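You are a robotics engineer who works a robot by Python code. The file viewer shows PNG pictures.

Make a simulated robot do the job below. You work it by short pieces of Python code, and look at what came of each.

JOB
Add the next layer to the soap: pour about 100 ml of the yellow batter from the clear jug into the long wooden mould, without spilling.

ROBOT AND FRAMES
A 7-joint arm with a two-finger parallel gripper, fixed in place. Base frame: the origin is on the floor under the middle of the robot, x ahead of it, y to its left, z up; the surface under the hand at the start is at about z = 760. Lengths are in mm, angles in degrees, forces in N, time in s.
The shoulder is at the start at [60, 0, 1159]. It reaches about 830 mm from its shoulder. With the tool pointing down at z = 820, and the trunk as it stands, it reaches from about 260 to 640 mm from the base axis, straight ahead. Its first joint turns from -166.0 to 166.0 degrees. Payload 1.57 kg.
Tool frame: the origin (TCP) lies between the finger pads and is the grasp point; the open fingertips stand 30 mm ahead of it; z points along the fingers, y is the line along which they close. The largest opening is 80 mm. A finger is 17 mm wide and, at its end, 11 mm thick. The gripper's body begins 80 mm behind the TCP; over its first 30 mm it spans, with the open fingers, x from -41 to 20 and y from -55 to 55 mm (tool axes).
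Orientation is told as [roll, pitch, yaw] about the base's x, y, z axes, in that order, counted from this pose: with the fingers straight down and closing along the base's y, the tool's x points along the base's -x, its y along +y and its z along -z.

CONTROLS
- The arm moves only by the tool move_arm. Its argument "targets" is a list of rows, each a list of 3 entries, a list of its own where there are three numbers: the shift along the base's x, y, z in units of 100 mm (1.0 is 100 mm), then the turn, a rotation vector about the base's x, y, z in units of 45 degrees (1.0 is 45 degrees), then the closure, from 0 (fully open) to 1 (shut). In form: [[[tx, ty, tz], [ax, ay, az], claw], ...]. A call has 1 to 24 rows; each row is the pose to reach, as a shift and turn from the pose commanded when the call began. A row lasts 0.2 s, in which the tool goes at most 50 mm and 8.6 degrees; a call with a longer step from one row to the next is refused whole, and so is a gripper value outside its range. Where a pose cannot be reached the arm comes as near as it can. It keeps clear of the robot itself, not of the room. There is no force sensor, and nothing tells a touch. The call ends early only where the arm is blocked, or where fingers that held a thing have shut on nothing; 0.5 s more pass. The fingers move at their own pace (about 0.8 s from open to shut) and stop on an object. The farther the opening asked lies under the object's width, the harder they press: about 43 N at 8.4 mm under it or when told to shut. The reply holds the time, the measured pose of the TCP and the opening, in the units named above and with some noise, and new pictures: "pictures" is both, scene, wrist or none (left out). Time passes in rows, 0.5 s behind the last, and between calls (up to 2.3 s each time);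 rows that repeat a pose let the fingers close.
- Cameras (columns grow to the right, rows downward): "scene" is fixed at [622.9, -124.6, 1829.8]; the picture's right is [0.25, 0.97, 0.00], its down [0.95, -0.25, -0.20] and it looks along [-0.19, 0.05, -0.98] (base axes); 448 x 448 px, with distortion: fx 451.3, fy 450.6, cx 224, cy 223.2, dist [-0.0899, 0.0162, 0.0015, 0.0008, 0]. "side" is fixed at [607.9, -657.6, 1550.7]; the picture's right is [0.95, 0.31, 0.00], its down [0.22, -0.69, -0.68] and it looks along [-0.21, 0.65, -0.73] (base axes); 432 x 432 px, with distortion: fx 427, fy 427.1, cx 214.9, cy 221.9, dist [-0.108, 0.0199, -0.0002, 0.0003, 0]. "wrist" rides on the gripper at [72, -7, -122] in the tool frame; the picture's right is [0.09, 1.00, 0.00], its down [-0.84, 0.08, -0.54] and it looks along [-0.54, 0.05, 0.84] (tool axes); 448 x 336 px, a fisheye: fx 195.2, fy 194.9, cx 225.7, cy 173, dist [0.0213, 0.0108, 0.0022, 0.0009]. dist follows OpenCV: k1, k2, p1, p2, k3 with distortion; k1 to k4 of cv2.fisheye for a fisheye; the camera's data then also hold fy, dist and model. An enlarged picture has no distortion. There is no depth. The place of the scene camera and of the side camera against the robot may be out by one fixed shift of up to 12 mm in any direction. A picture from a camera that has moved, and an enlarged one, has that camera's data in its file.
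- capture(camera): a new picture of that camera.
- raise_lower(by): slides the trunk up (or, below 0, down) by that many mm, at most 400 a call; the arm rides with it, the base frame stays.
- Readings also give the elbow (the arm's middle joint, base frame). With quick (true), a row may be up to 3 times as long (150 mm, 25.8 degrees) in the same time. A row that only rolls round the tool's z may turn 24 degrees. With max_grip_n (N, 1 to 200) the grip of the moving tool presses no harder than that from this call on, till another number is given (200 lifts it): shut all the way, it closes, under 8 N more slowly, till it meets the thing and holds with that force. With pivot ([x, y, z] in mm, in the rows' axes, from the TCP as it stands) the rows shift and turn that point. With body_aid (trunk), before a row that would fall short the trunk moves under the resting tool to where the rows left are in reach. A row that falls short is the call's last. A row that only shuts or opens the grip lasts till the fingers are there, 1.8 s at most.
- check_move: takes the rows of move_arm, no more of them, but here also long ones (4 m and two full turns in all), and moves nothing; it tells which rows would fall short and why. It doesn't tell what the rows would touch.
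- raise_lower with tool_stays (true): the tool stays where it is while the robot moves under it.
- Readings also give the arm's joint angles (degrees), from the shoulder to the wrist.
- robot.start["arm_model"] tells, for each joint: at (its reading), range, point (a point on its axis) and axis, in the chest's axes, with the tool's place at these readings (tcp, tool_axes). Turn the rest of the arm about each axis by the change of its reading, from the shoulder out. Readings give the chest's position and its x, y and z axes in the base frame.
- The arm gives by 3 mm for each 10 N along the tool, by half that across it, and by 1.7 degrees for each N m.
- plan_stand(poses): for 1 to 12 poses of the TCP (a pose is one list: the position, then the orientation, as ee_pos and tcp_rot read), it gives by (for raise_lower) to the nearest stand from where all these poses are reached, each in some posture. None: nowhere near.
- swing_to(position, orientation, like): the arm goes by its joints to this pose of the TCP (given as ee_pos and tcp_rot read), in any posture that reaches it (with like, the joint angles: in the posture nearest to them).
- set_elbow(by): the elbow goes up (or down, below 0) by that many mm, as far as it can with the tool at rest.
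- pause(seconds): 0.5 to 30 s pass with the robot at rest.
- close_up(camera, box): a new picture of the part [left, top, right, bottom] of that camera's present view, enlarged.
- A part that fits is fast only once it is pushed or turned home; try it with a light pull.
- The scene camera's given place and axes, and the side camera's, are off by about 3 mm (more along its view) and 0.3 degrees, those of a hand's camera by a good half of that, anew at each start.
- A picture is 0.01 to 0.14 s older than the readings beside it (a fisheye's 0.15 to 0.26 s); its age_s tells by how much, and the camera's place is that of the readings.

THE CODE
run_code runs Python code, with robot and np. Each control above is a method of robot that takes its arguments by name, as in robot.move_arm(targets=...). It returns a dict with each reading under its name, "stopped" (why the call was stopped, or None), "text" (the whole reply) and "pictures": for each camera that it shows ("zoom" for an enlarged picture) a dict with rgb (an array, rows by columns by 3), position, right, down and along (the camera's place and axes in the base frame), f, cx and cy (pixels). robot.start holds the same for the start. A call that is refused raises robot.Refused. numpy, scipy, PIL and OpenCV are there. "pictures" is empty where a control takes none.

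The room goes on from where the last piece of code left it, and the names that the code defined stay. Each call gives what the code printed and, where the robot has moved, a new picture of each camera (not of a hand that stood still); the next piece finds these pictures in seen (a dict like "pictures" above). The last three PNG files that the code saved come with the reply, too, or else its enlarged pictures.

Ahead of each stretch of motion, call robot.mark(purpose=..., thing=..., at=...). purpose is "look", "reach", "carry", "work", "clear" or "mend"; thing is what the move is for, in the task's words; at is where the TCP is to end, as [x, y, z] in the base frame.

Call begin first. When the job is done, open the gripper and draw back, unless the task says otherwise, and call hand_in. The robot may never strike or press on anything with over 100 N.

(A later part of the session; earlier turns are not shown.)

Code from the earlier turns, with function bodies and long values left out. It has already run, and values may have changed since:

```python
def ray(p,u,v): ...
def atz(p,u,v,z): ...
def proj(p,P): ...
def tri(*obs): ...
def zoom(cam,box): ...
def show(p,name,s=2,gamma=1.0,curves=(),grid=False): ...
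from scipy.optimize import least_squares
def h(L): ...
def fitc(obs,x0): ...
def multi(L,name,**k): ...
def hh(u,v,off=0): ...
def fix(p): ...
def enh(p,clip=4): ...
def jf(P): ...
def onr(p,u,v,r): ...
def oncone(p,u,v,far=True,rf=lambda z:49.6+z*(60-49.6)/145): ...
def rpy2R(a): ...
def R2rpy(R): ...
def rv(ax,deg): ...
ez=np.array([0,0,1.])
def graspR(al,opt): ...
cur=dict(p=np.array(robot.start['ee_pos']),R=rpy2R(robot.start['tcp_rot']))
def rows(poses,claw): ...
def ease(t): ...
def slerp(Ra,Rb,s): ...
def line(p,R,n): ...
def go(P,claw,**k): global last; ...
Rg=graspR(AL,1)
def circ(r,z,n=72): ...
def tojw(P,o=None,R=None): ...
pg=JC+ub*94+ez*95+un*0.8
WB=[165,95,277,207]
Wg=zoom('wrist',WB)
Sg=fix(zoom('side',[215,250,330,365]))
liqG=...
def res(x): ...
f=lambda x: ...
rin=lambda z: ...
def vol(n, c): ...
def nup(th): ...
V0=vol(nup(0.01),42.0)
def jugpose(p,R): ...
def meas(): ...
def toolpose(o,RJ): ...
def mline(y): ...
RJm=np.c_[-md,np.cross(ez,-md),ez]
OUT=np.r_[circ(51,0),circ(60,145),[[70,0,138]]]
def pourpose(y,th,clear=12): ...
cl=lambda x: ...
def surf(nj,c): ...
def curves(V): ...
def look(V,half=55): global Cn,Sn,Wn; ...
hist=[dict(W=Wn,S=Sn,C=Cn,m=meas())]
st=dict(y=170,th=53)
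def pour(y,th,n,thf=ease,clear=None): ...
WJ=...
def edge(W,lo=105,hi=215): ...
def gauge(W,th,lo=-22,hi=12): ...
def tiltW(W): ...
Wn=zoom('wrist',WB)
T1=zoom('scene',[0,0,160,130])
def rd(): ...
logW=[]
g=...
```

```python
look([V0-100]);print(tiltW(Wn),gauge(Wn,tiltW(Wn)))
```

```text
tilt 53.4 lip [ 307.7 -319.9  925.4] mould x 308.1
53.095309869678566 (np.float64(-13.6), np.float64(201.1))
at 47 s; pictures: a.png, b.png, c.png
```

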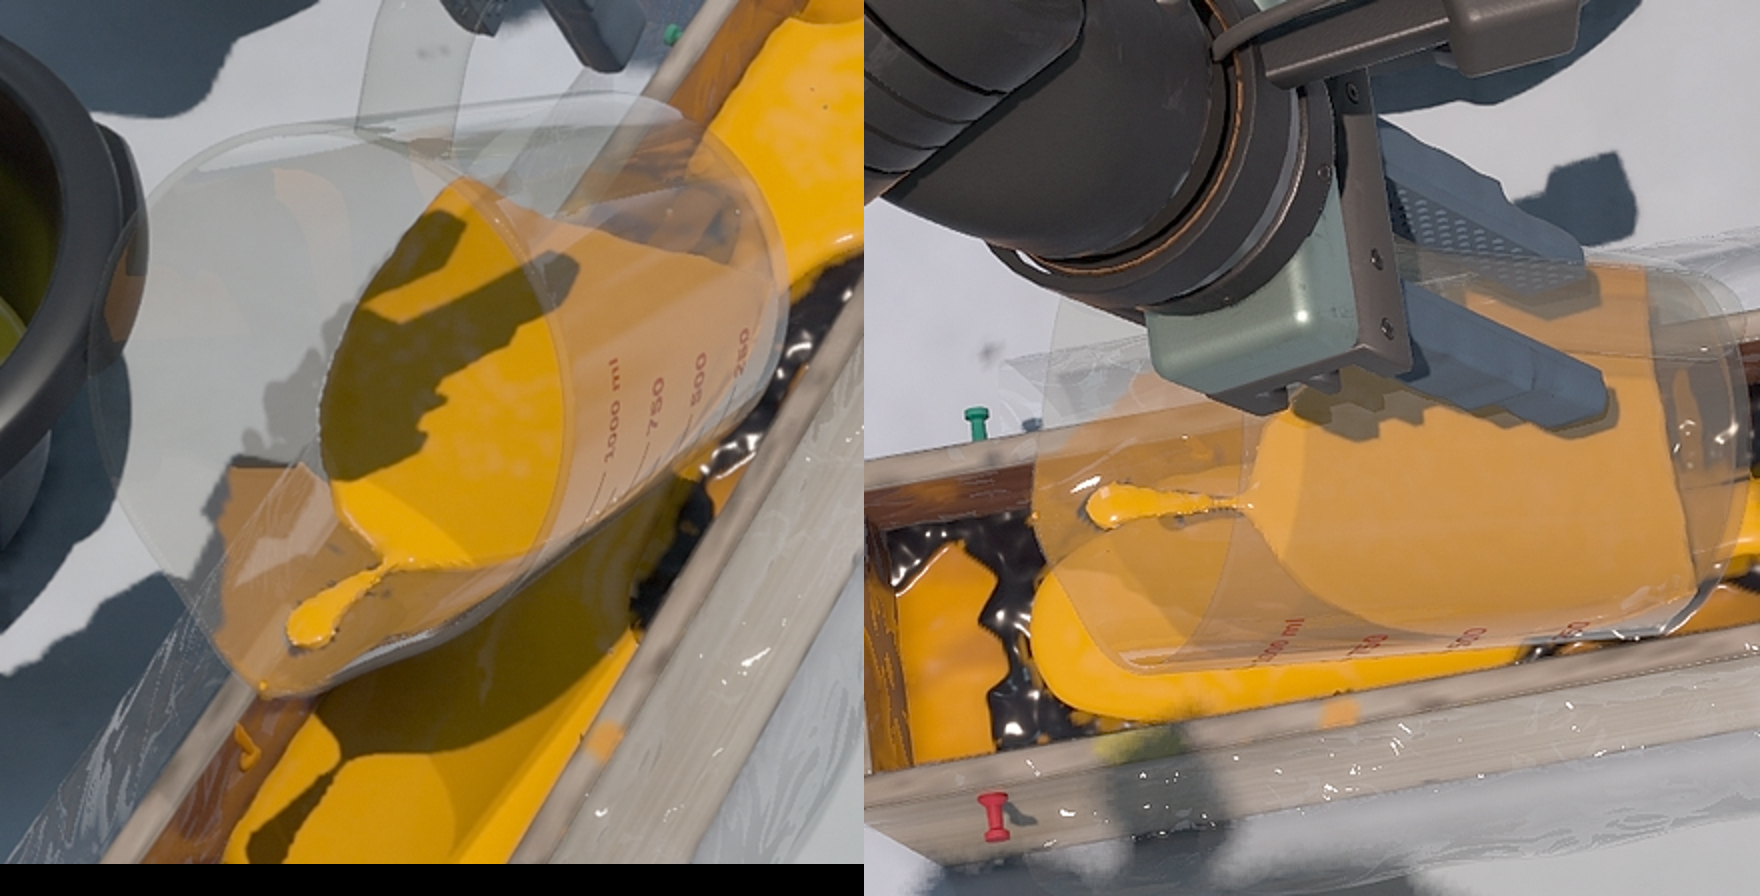

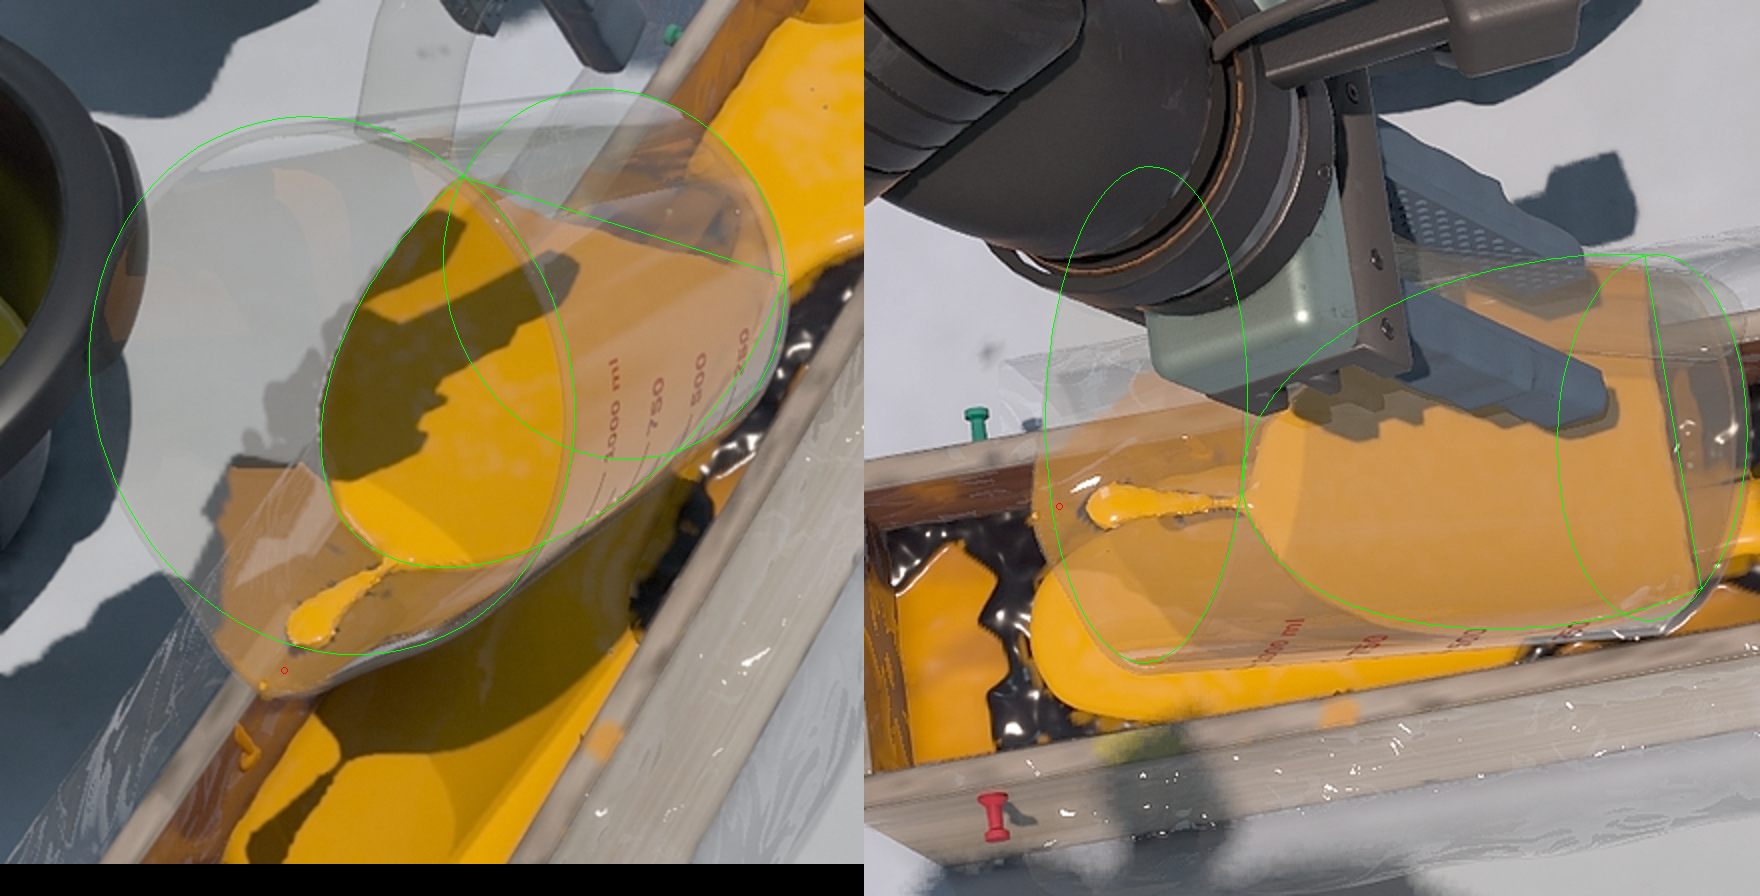

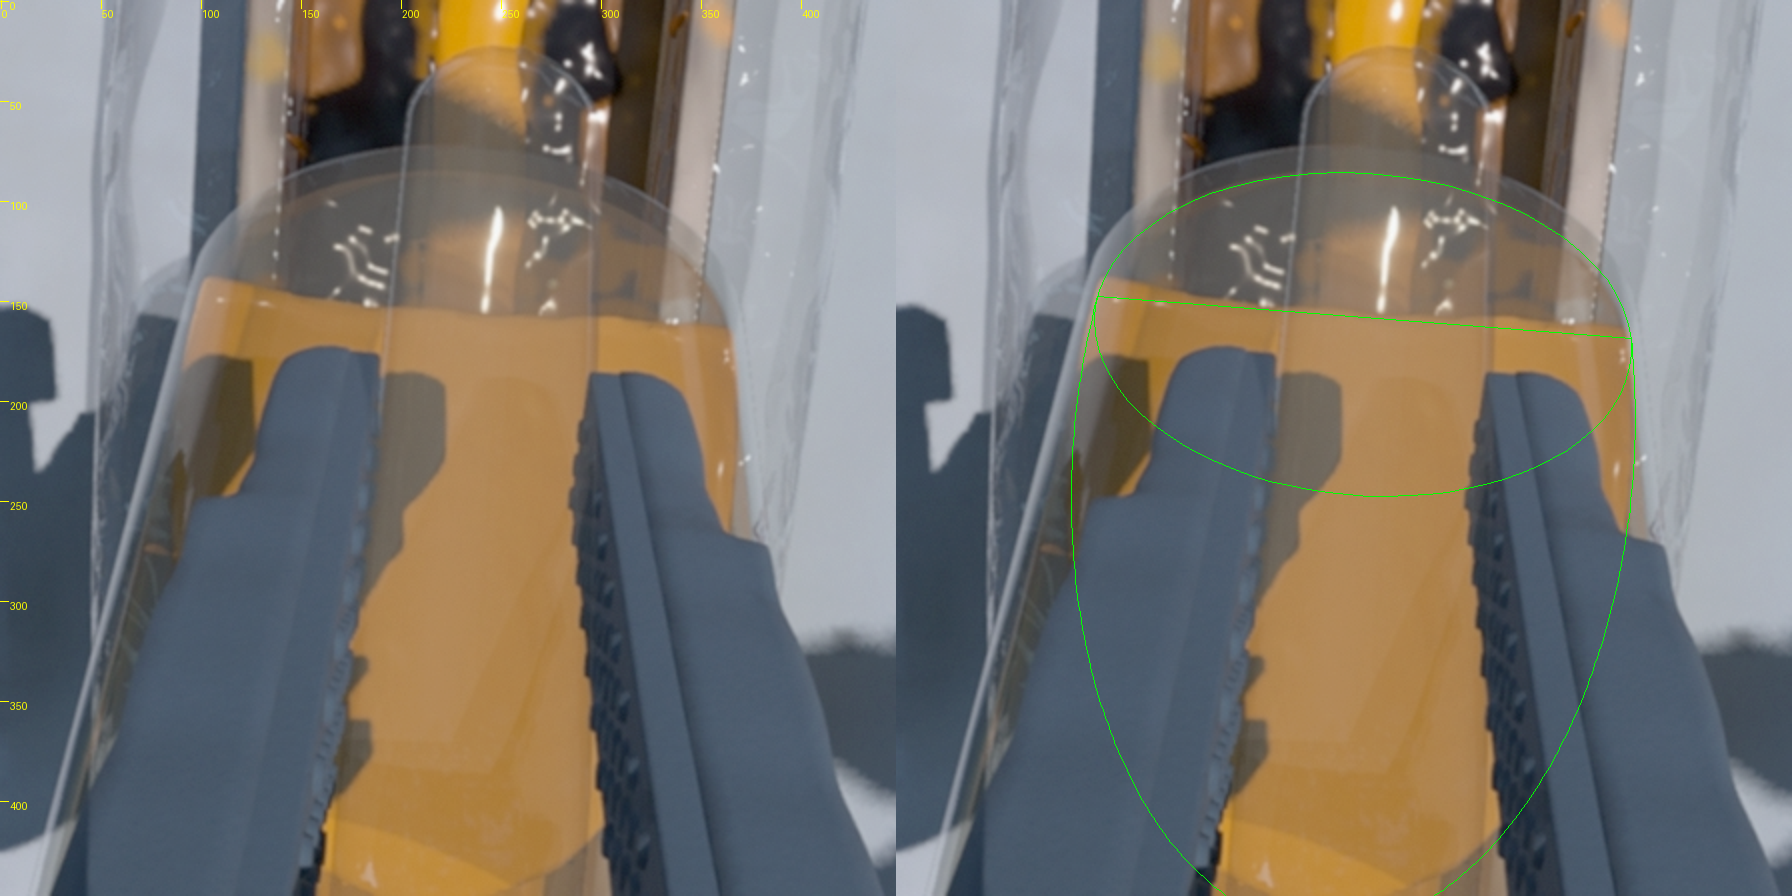

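```python
o0,Ra=jugpose(cur['p'],cur['R']);o1,Rb=jugpose(pg+ez*0.3,Rg)
low0=(OUT@Ra.T)[:,2].min()+o0[2];low1=(OUT@Rb.T)[:,2].min()+o1[2]
n=24;P=[]
for i in range(1,n+1):
    t=i/n
    R=slerp(RJm,Rb,ease(cl((t-0.15)/0.55)))@rv([0,1,0],53*(1-ease(cl(t/0.55))))
    xy=o0+(o1-o0)*ease(cl((t-0.15)/0.6))
    low=low0+(882-low0)*ease(cl(t/0.25))+(low1-882)*ease(cl((t-0.52)/0.48))**0.9
    o=np.array([xy[0],xy[1],low-(OUT@R.T)[:,2].min()]);P.append(toolpose(o,R));print(i,o.round(),round(low,1))
ck=robot.check_move(targets=rows(P,1));print(ck['text'])
if 'every row' in ck['text']:
    robot.mark(purpose='carry',thing='clear jug',at=[float(x) for x in P[-1][0]])
    r=go(P,1.0)
    We=zoom('wrist',WB);Se=fix(zoom('side',[215,250,330,365]))
    multi([Wg,We],'a.png',s=2,gamma=.6,grid=True);multi([Sg,Se],'b.png',s=2,gamma=.6,grid=True)
```

```text
1 [ 321. -168.  899.] 858.9
2 [ 321. -168.  902.] 863.5
3 [ 321. -168.  906.] 869.5
4 [ 321. -168.  909.] 875.5
5 [ 327. -170.  910.] 880.1
6 [ 339. -172.  908.] 882.0
7 [ 357. -176.  903.] 882.0
8 [ 378. -181.  898.] 882.0
9 [ 401. -186.  893.] 882.0
10 [ 427. -192.  889.] 882.0
11 [ 454. -198.  886.] 882.0
12 [ 480. -204.  883.] 882.0
13 [ 505. -210.  881.] 880.8
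14 [ 528. -215.  874.] 874.2
15 [ 547. -220.  864.] 863.8
16 [ 563. -223.  851.] 850.8
17 [ 573. -226.  836.] 836.2
18 [ 576. -226.  821.] 821.0
19 [ 576. -226.  806.] 806.1
20 [ 576. -226.  792.] 792.1
21 [ 576. -226.  780.] 779.9
22 [ 576. -226.  770.] 770.2
23 [ 576. -226.  764.] 763.8
24 [ 576. -226.  762.] 761.5
every row is in reach
clock: 52.0
ee_pos: [560.0, -137.4, 856.4]
tcp_rot: [0.0, -32.3, -79.4]
grip_width: 22.1
joint angles: [40.1, 94.3, -115.8, 82.9, -109.9, 83.2, -52.8]
elbow: [307.8, -173.9, 1168.6]
joints allow a turn about the tool's z of: [250.0, -120.0]
trunk travel left (down, up): [-534.0, 456.0]
chest position: [0.5, -0.5, 1158.9]
chest axes: [[1.0, 0.0, -0.0004], [0.0, 1.0, 0.0], [0.0004, 0.0, 1.0]]
cmd [ 559.2 -136.5  855.3] [ -0.  -32.  -79.2] stopped None
at 52 s; pictures: scene, wrist, side, a.png, b.png
```

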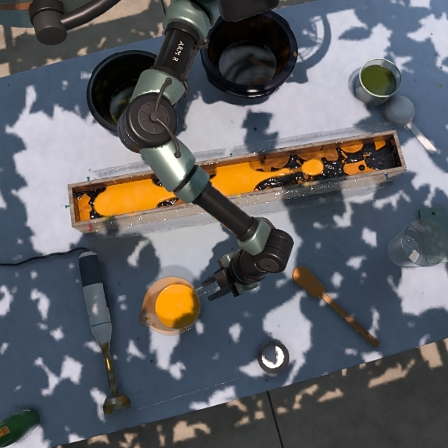

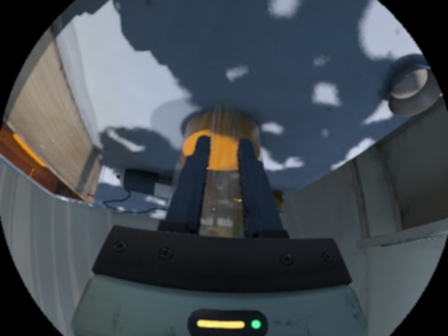

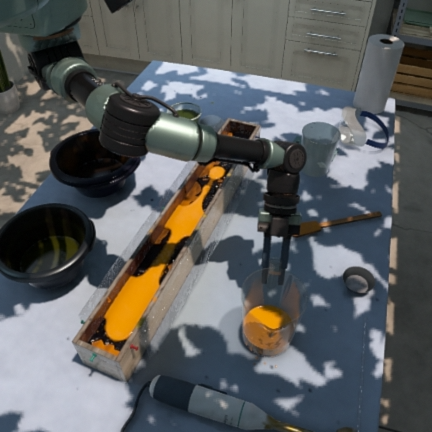

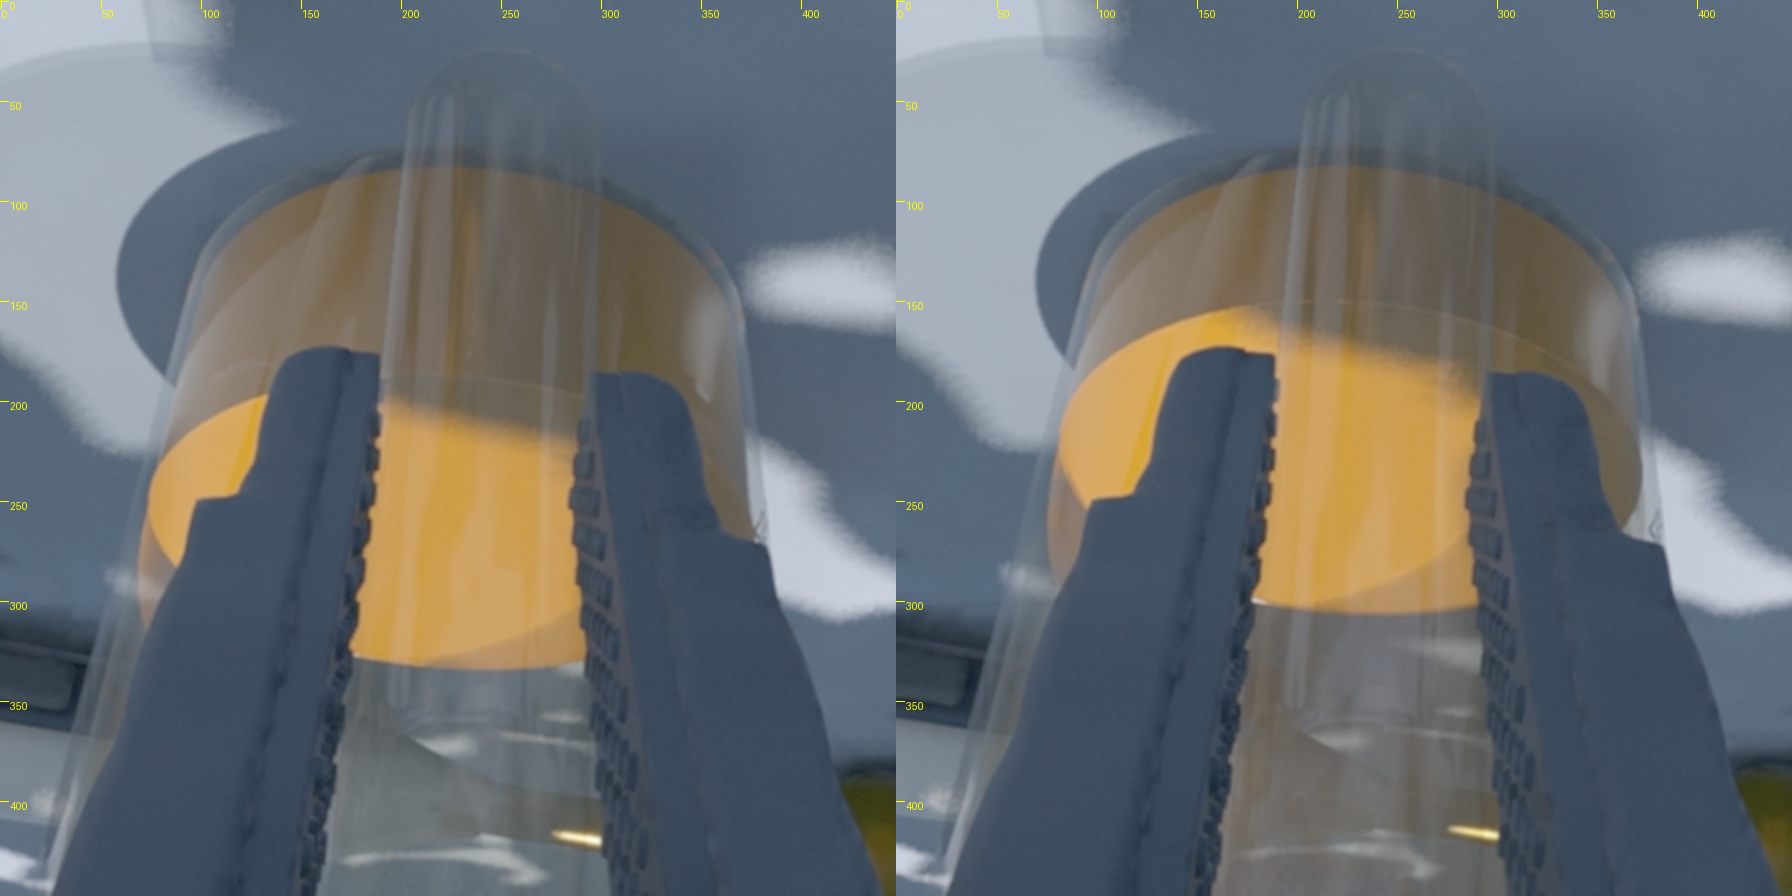

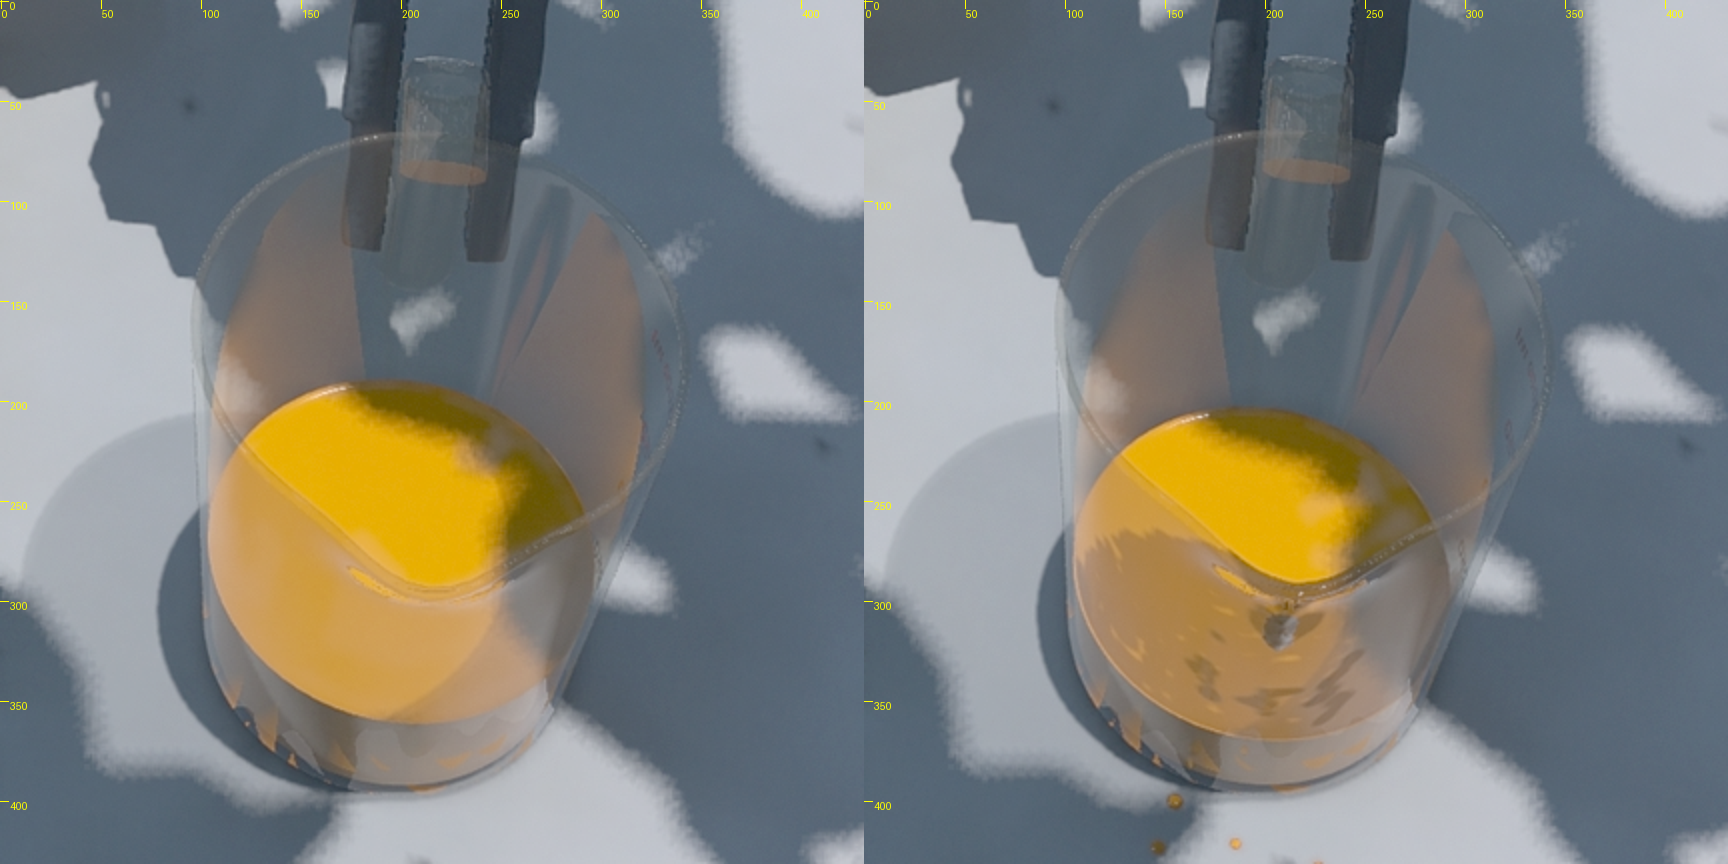

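```python
def level(L):
    f=lambda x:[np.hypot(*atz(WJ,u,v,x[0])[:2])-rin(x[0]) for u,v in L]
    t=least_squares(f,[35.]);return t.x[0].round(2),round(vol(nup(0.01),t.x[0]),1),t.fun.round(1)
liqE=h([(u-896,v) for u,v in [(1059,440),(1075,395),(1120,350),(1200,314),(1330,299),(1440,310),(1520,336),(1600,386),(1642,470),(1255,602),(1370,614),(1470,606),(1080,500)]])
a,b=level(liqG),level(liqE);print(a,b,'poured',a[1]-b[1])
if a[1]-b[1]>88:
    back=pg-Rg[:,2]*120+ez*30
    robot.mark(purpose='clear',thing='clear jug',at=[float(x) for x in back])
    p0=cur['p'].copy();n=9
    P=[(p0,Rg)]+[(p0-Rg[:,2]*120*ease(i/n)+ez*30*ease(i/n)**2,Rg) for i in range(1,n+1)]
    r=go(P,[0.4]+[0.4*(1-cl(i/5)) for i in range(1,n+1)])
    F1=zoom('scene',[55,90,245,280]);F2=zoom('scene',[230,70,420,260]);F3=zoom('side',[60,230,230,400]);F4=zoom('side',[190,250,340,400])
    multi([F1,F2],'a.png',s=2,gamma=.8);multi([F3,F4],'b.png',s=2,gamma=.8)
```

```text
(np.float64(41.99), np.float64(308.4), array([ 0.4,  0.6,  0.2,  0.2, -0.8,  0.2,  0.1, -0.4,  0.1, -0.1, -0.2,
       -0.3])) (np.float64(29.66), np.float64(209.2), array([ 0.7,  0.4,  0.7,  1.1,  1. ,  1.2,  0.8,  0.1, -1. ,  2. ,  0.5,
       -0.2,  0.7])) poured 99.19999999999999
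clock: 55.2
ee_pos: [545.7, -75.0, 987.4]
tcp_rot: [0.2, -32.1, -79.4]
grip_width: 80.1
joint angles: [38.4, 106.8, -103.9, 90.3, -98.2, 96.6, -51.3]
elbow: [304.7, -157.3, 1236.4]
joints allow a turn about the tool's z of: [230.0, -120.0]
trunk travel left (down, up): [-534.0, 456.0]
chest position: [0.2, -0.5, 1158.4]
chest axes: [[1.0, 0.0, 0.0], [0.0, 1.0, 0.0], [0.0, 0.0, 1.0]]
cmd [547.3 -74.1 987.1] [  0.  -32.  -79.2] stopped None
at 55 s; pictures: scene, wrist, side, a.png, b.png
```

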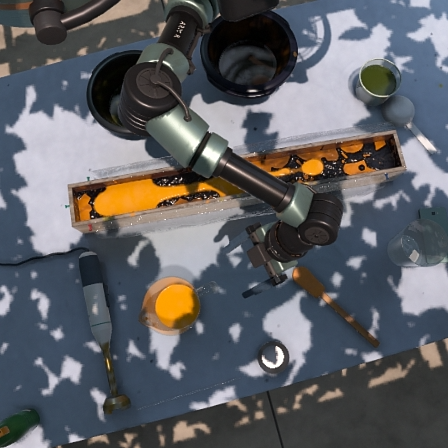

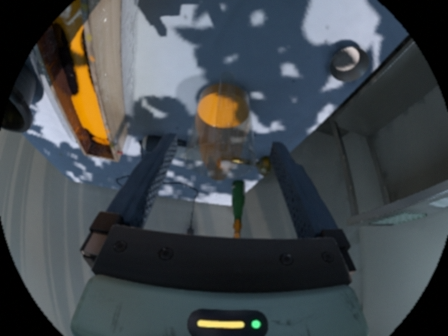

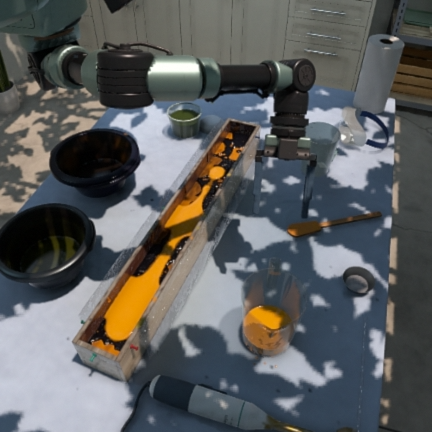

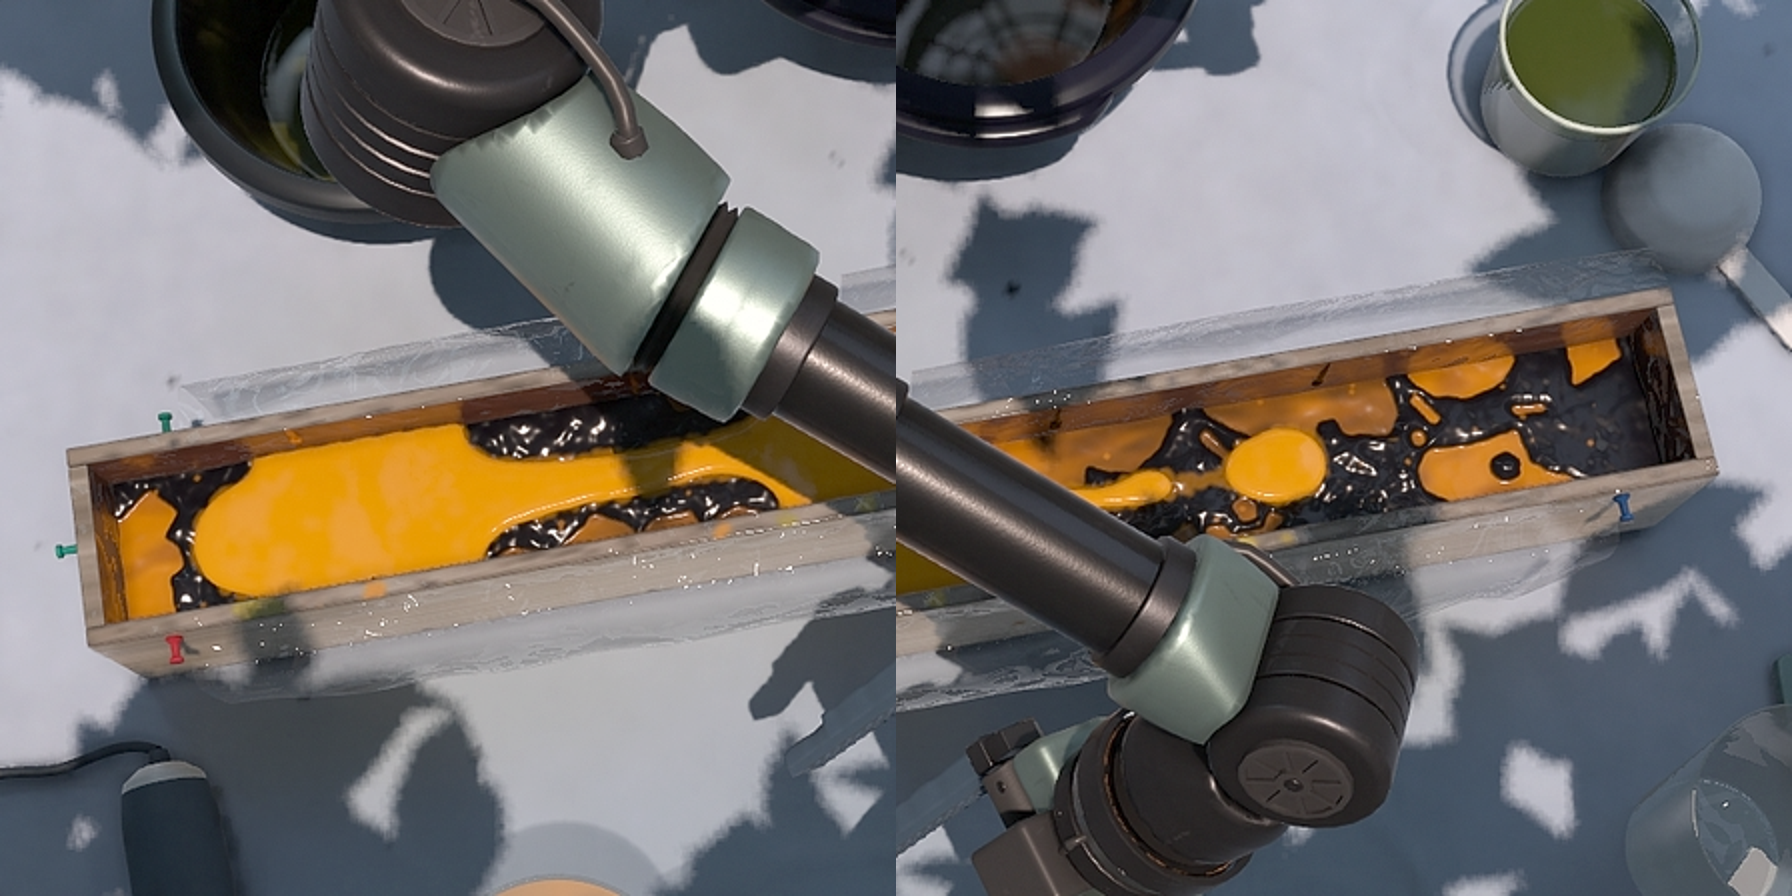

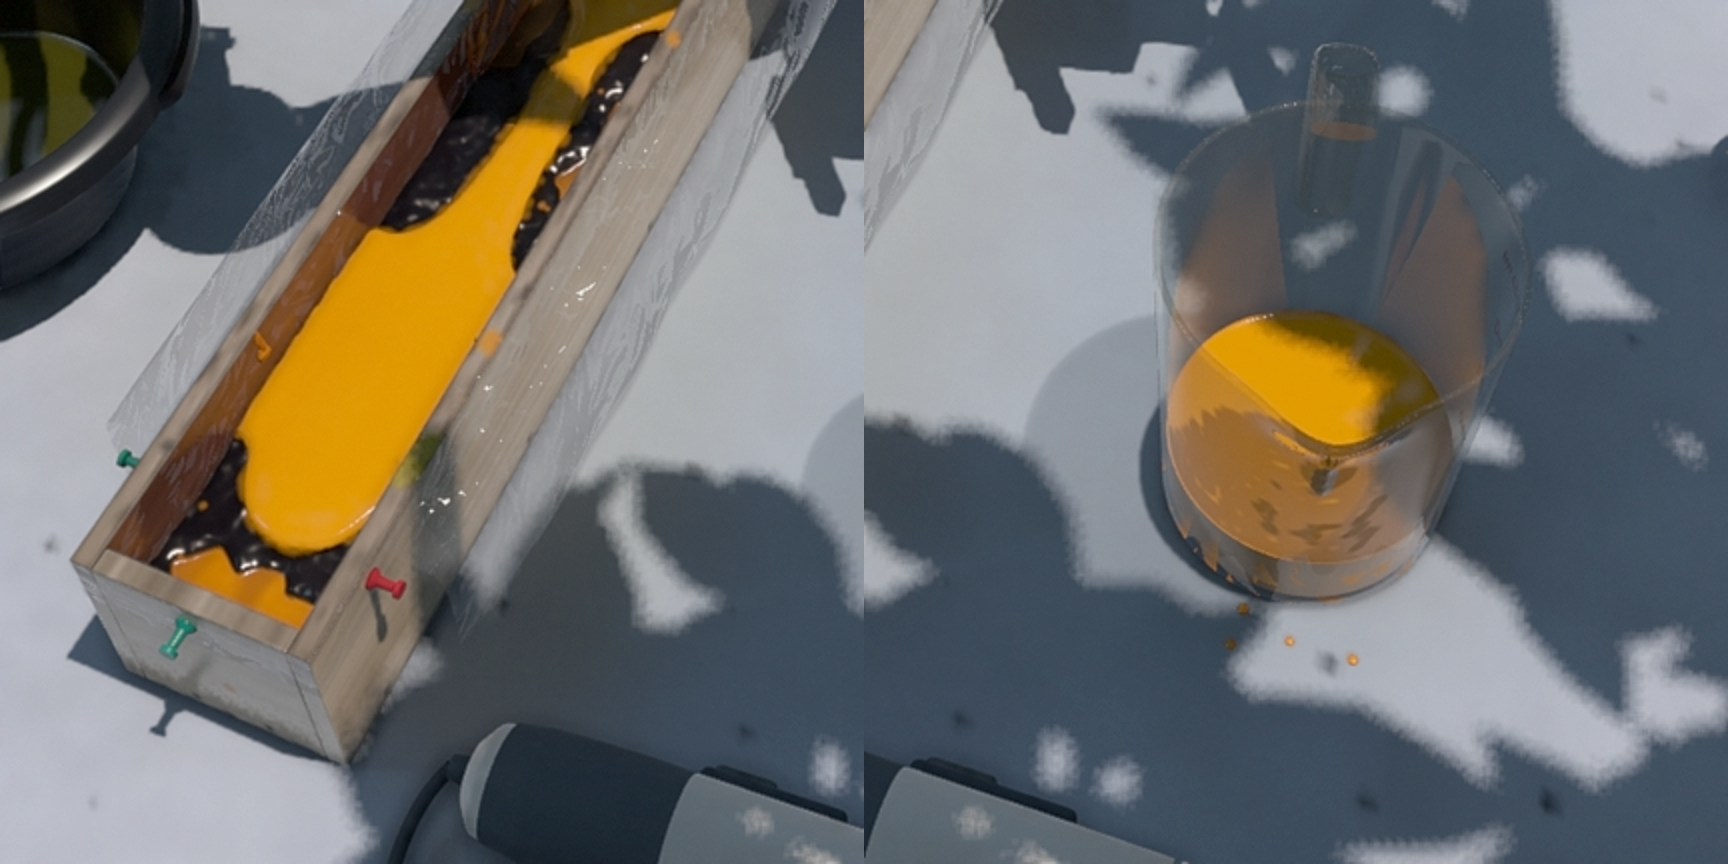

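Request:
hand_in()

```text
Handed in.
```

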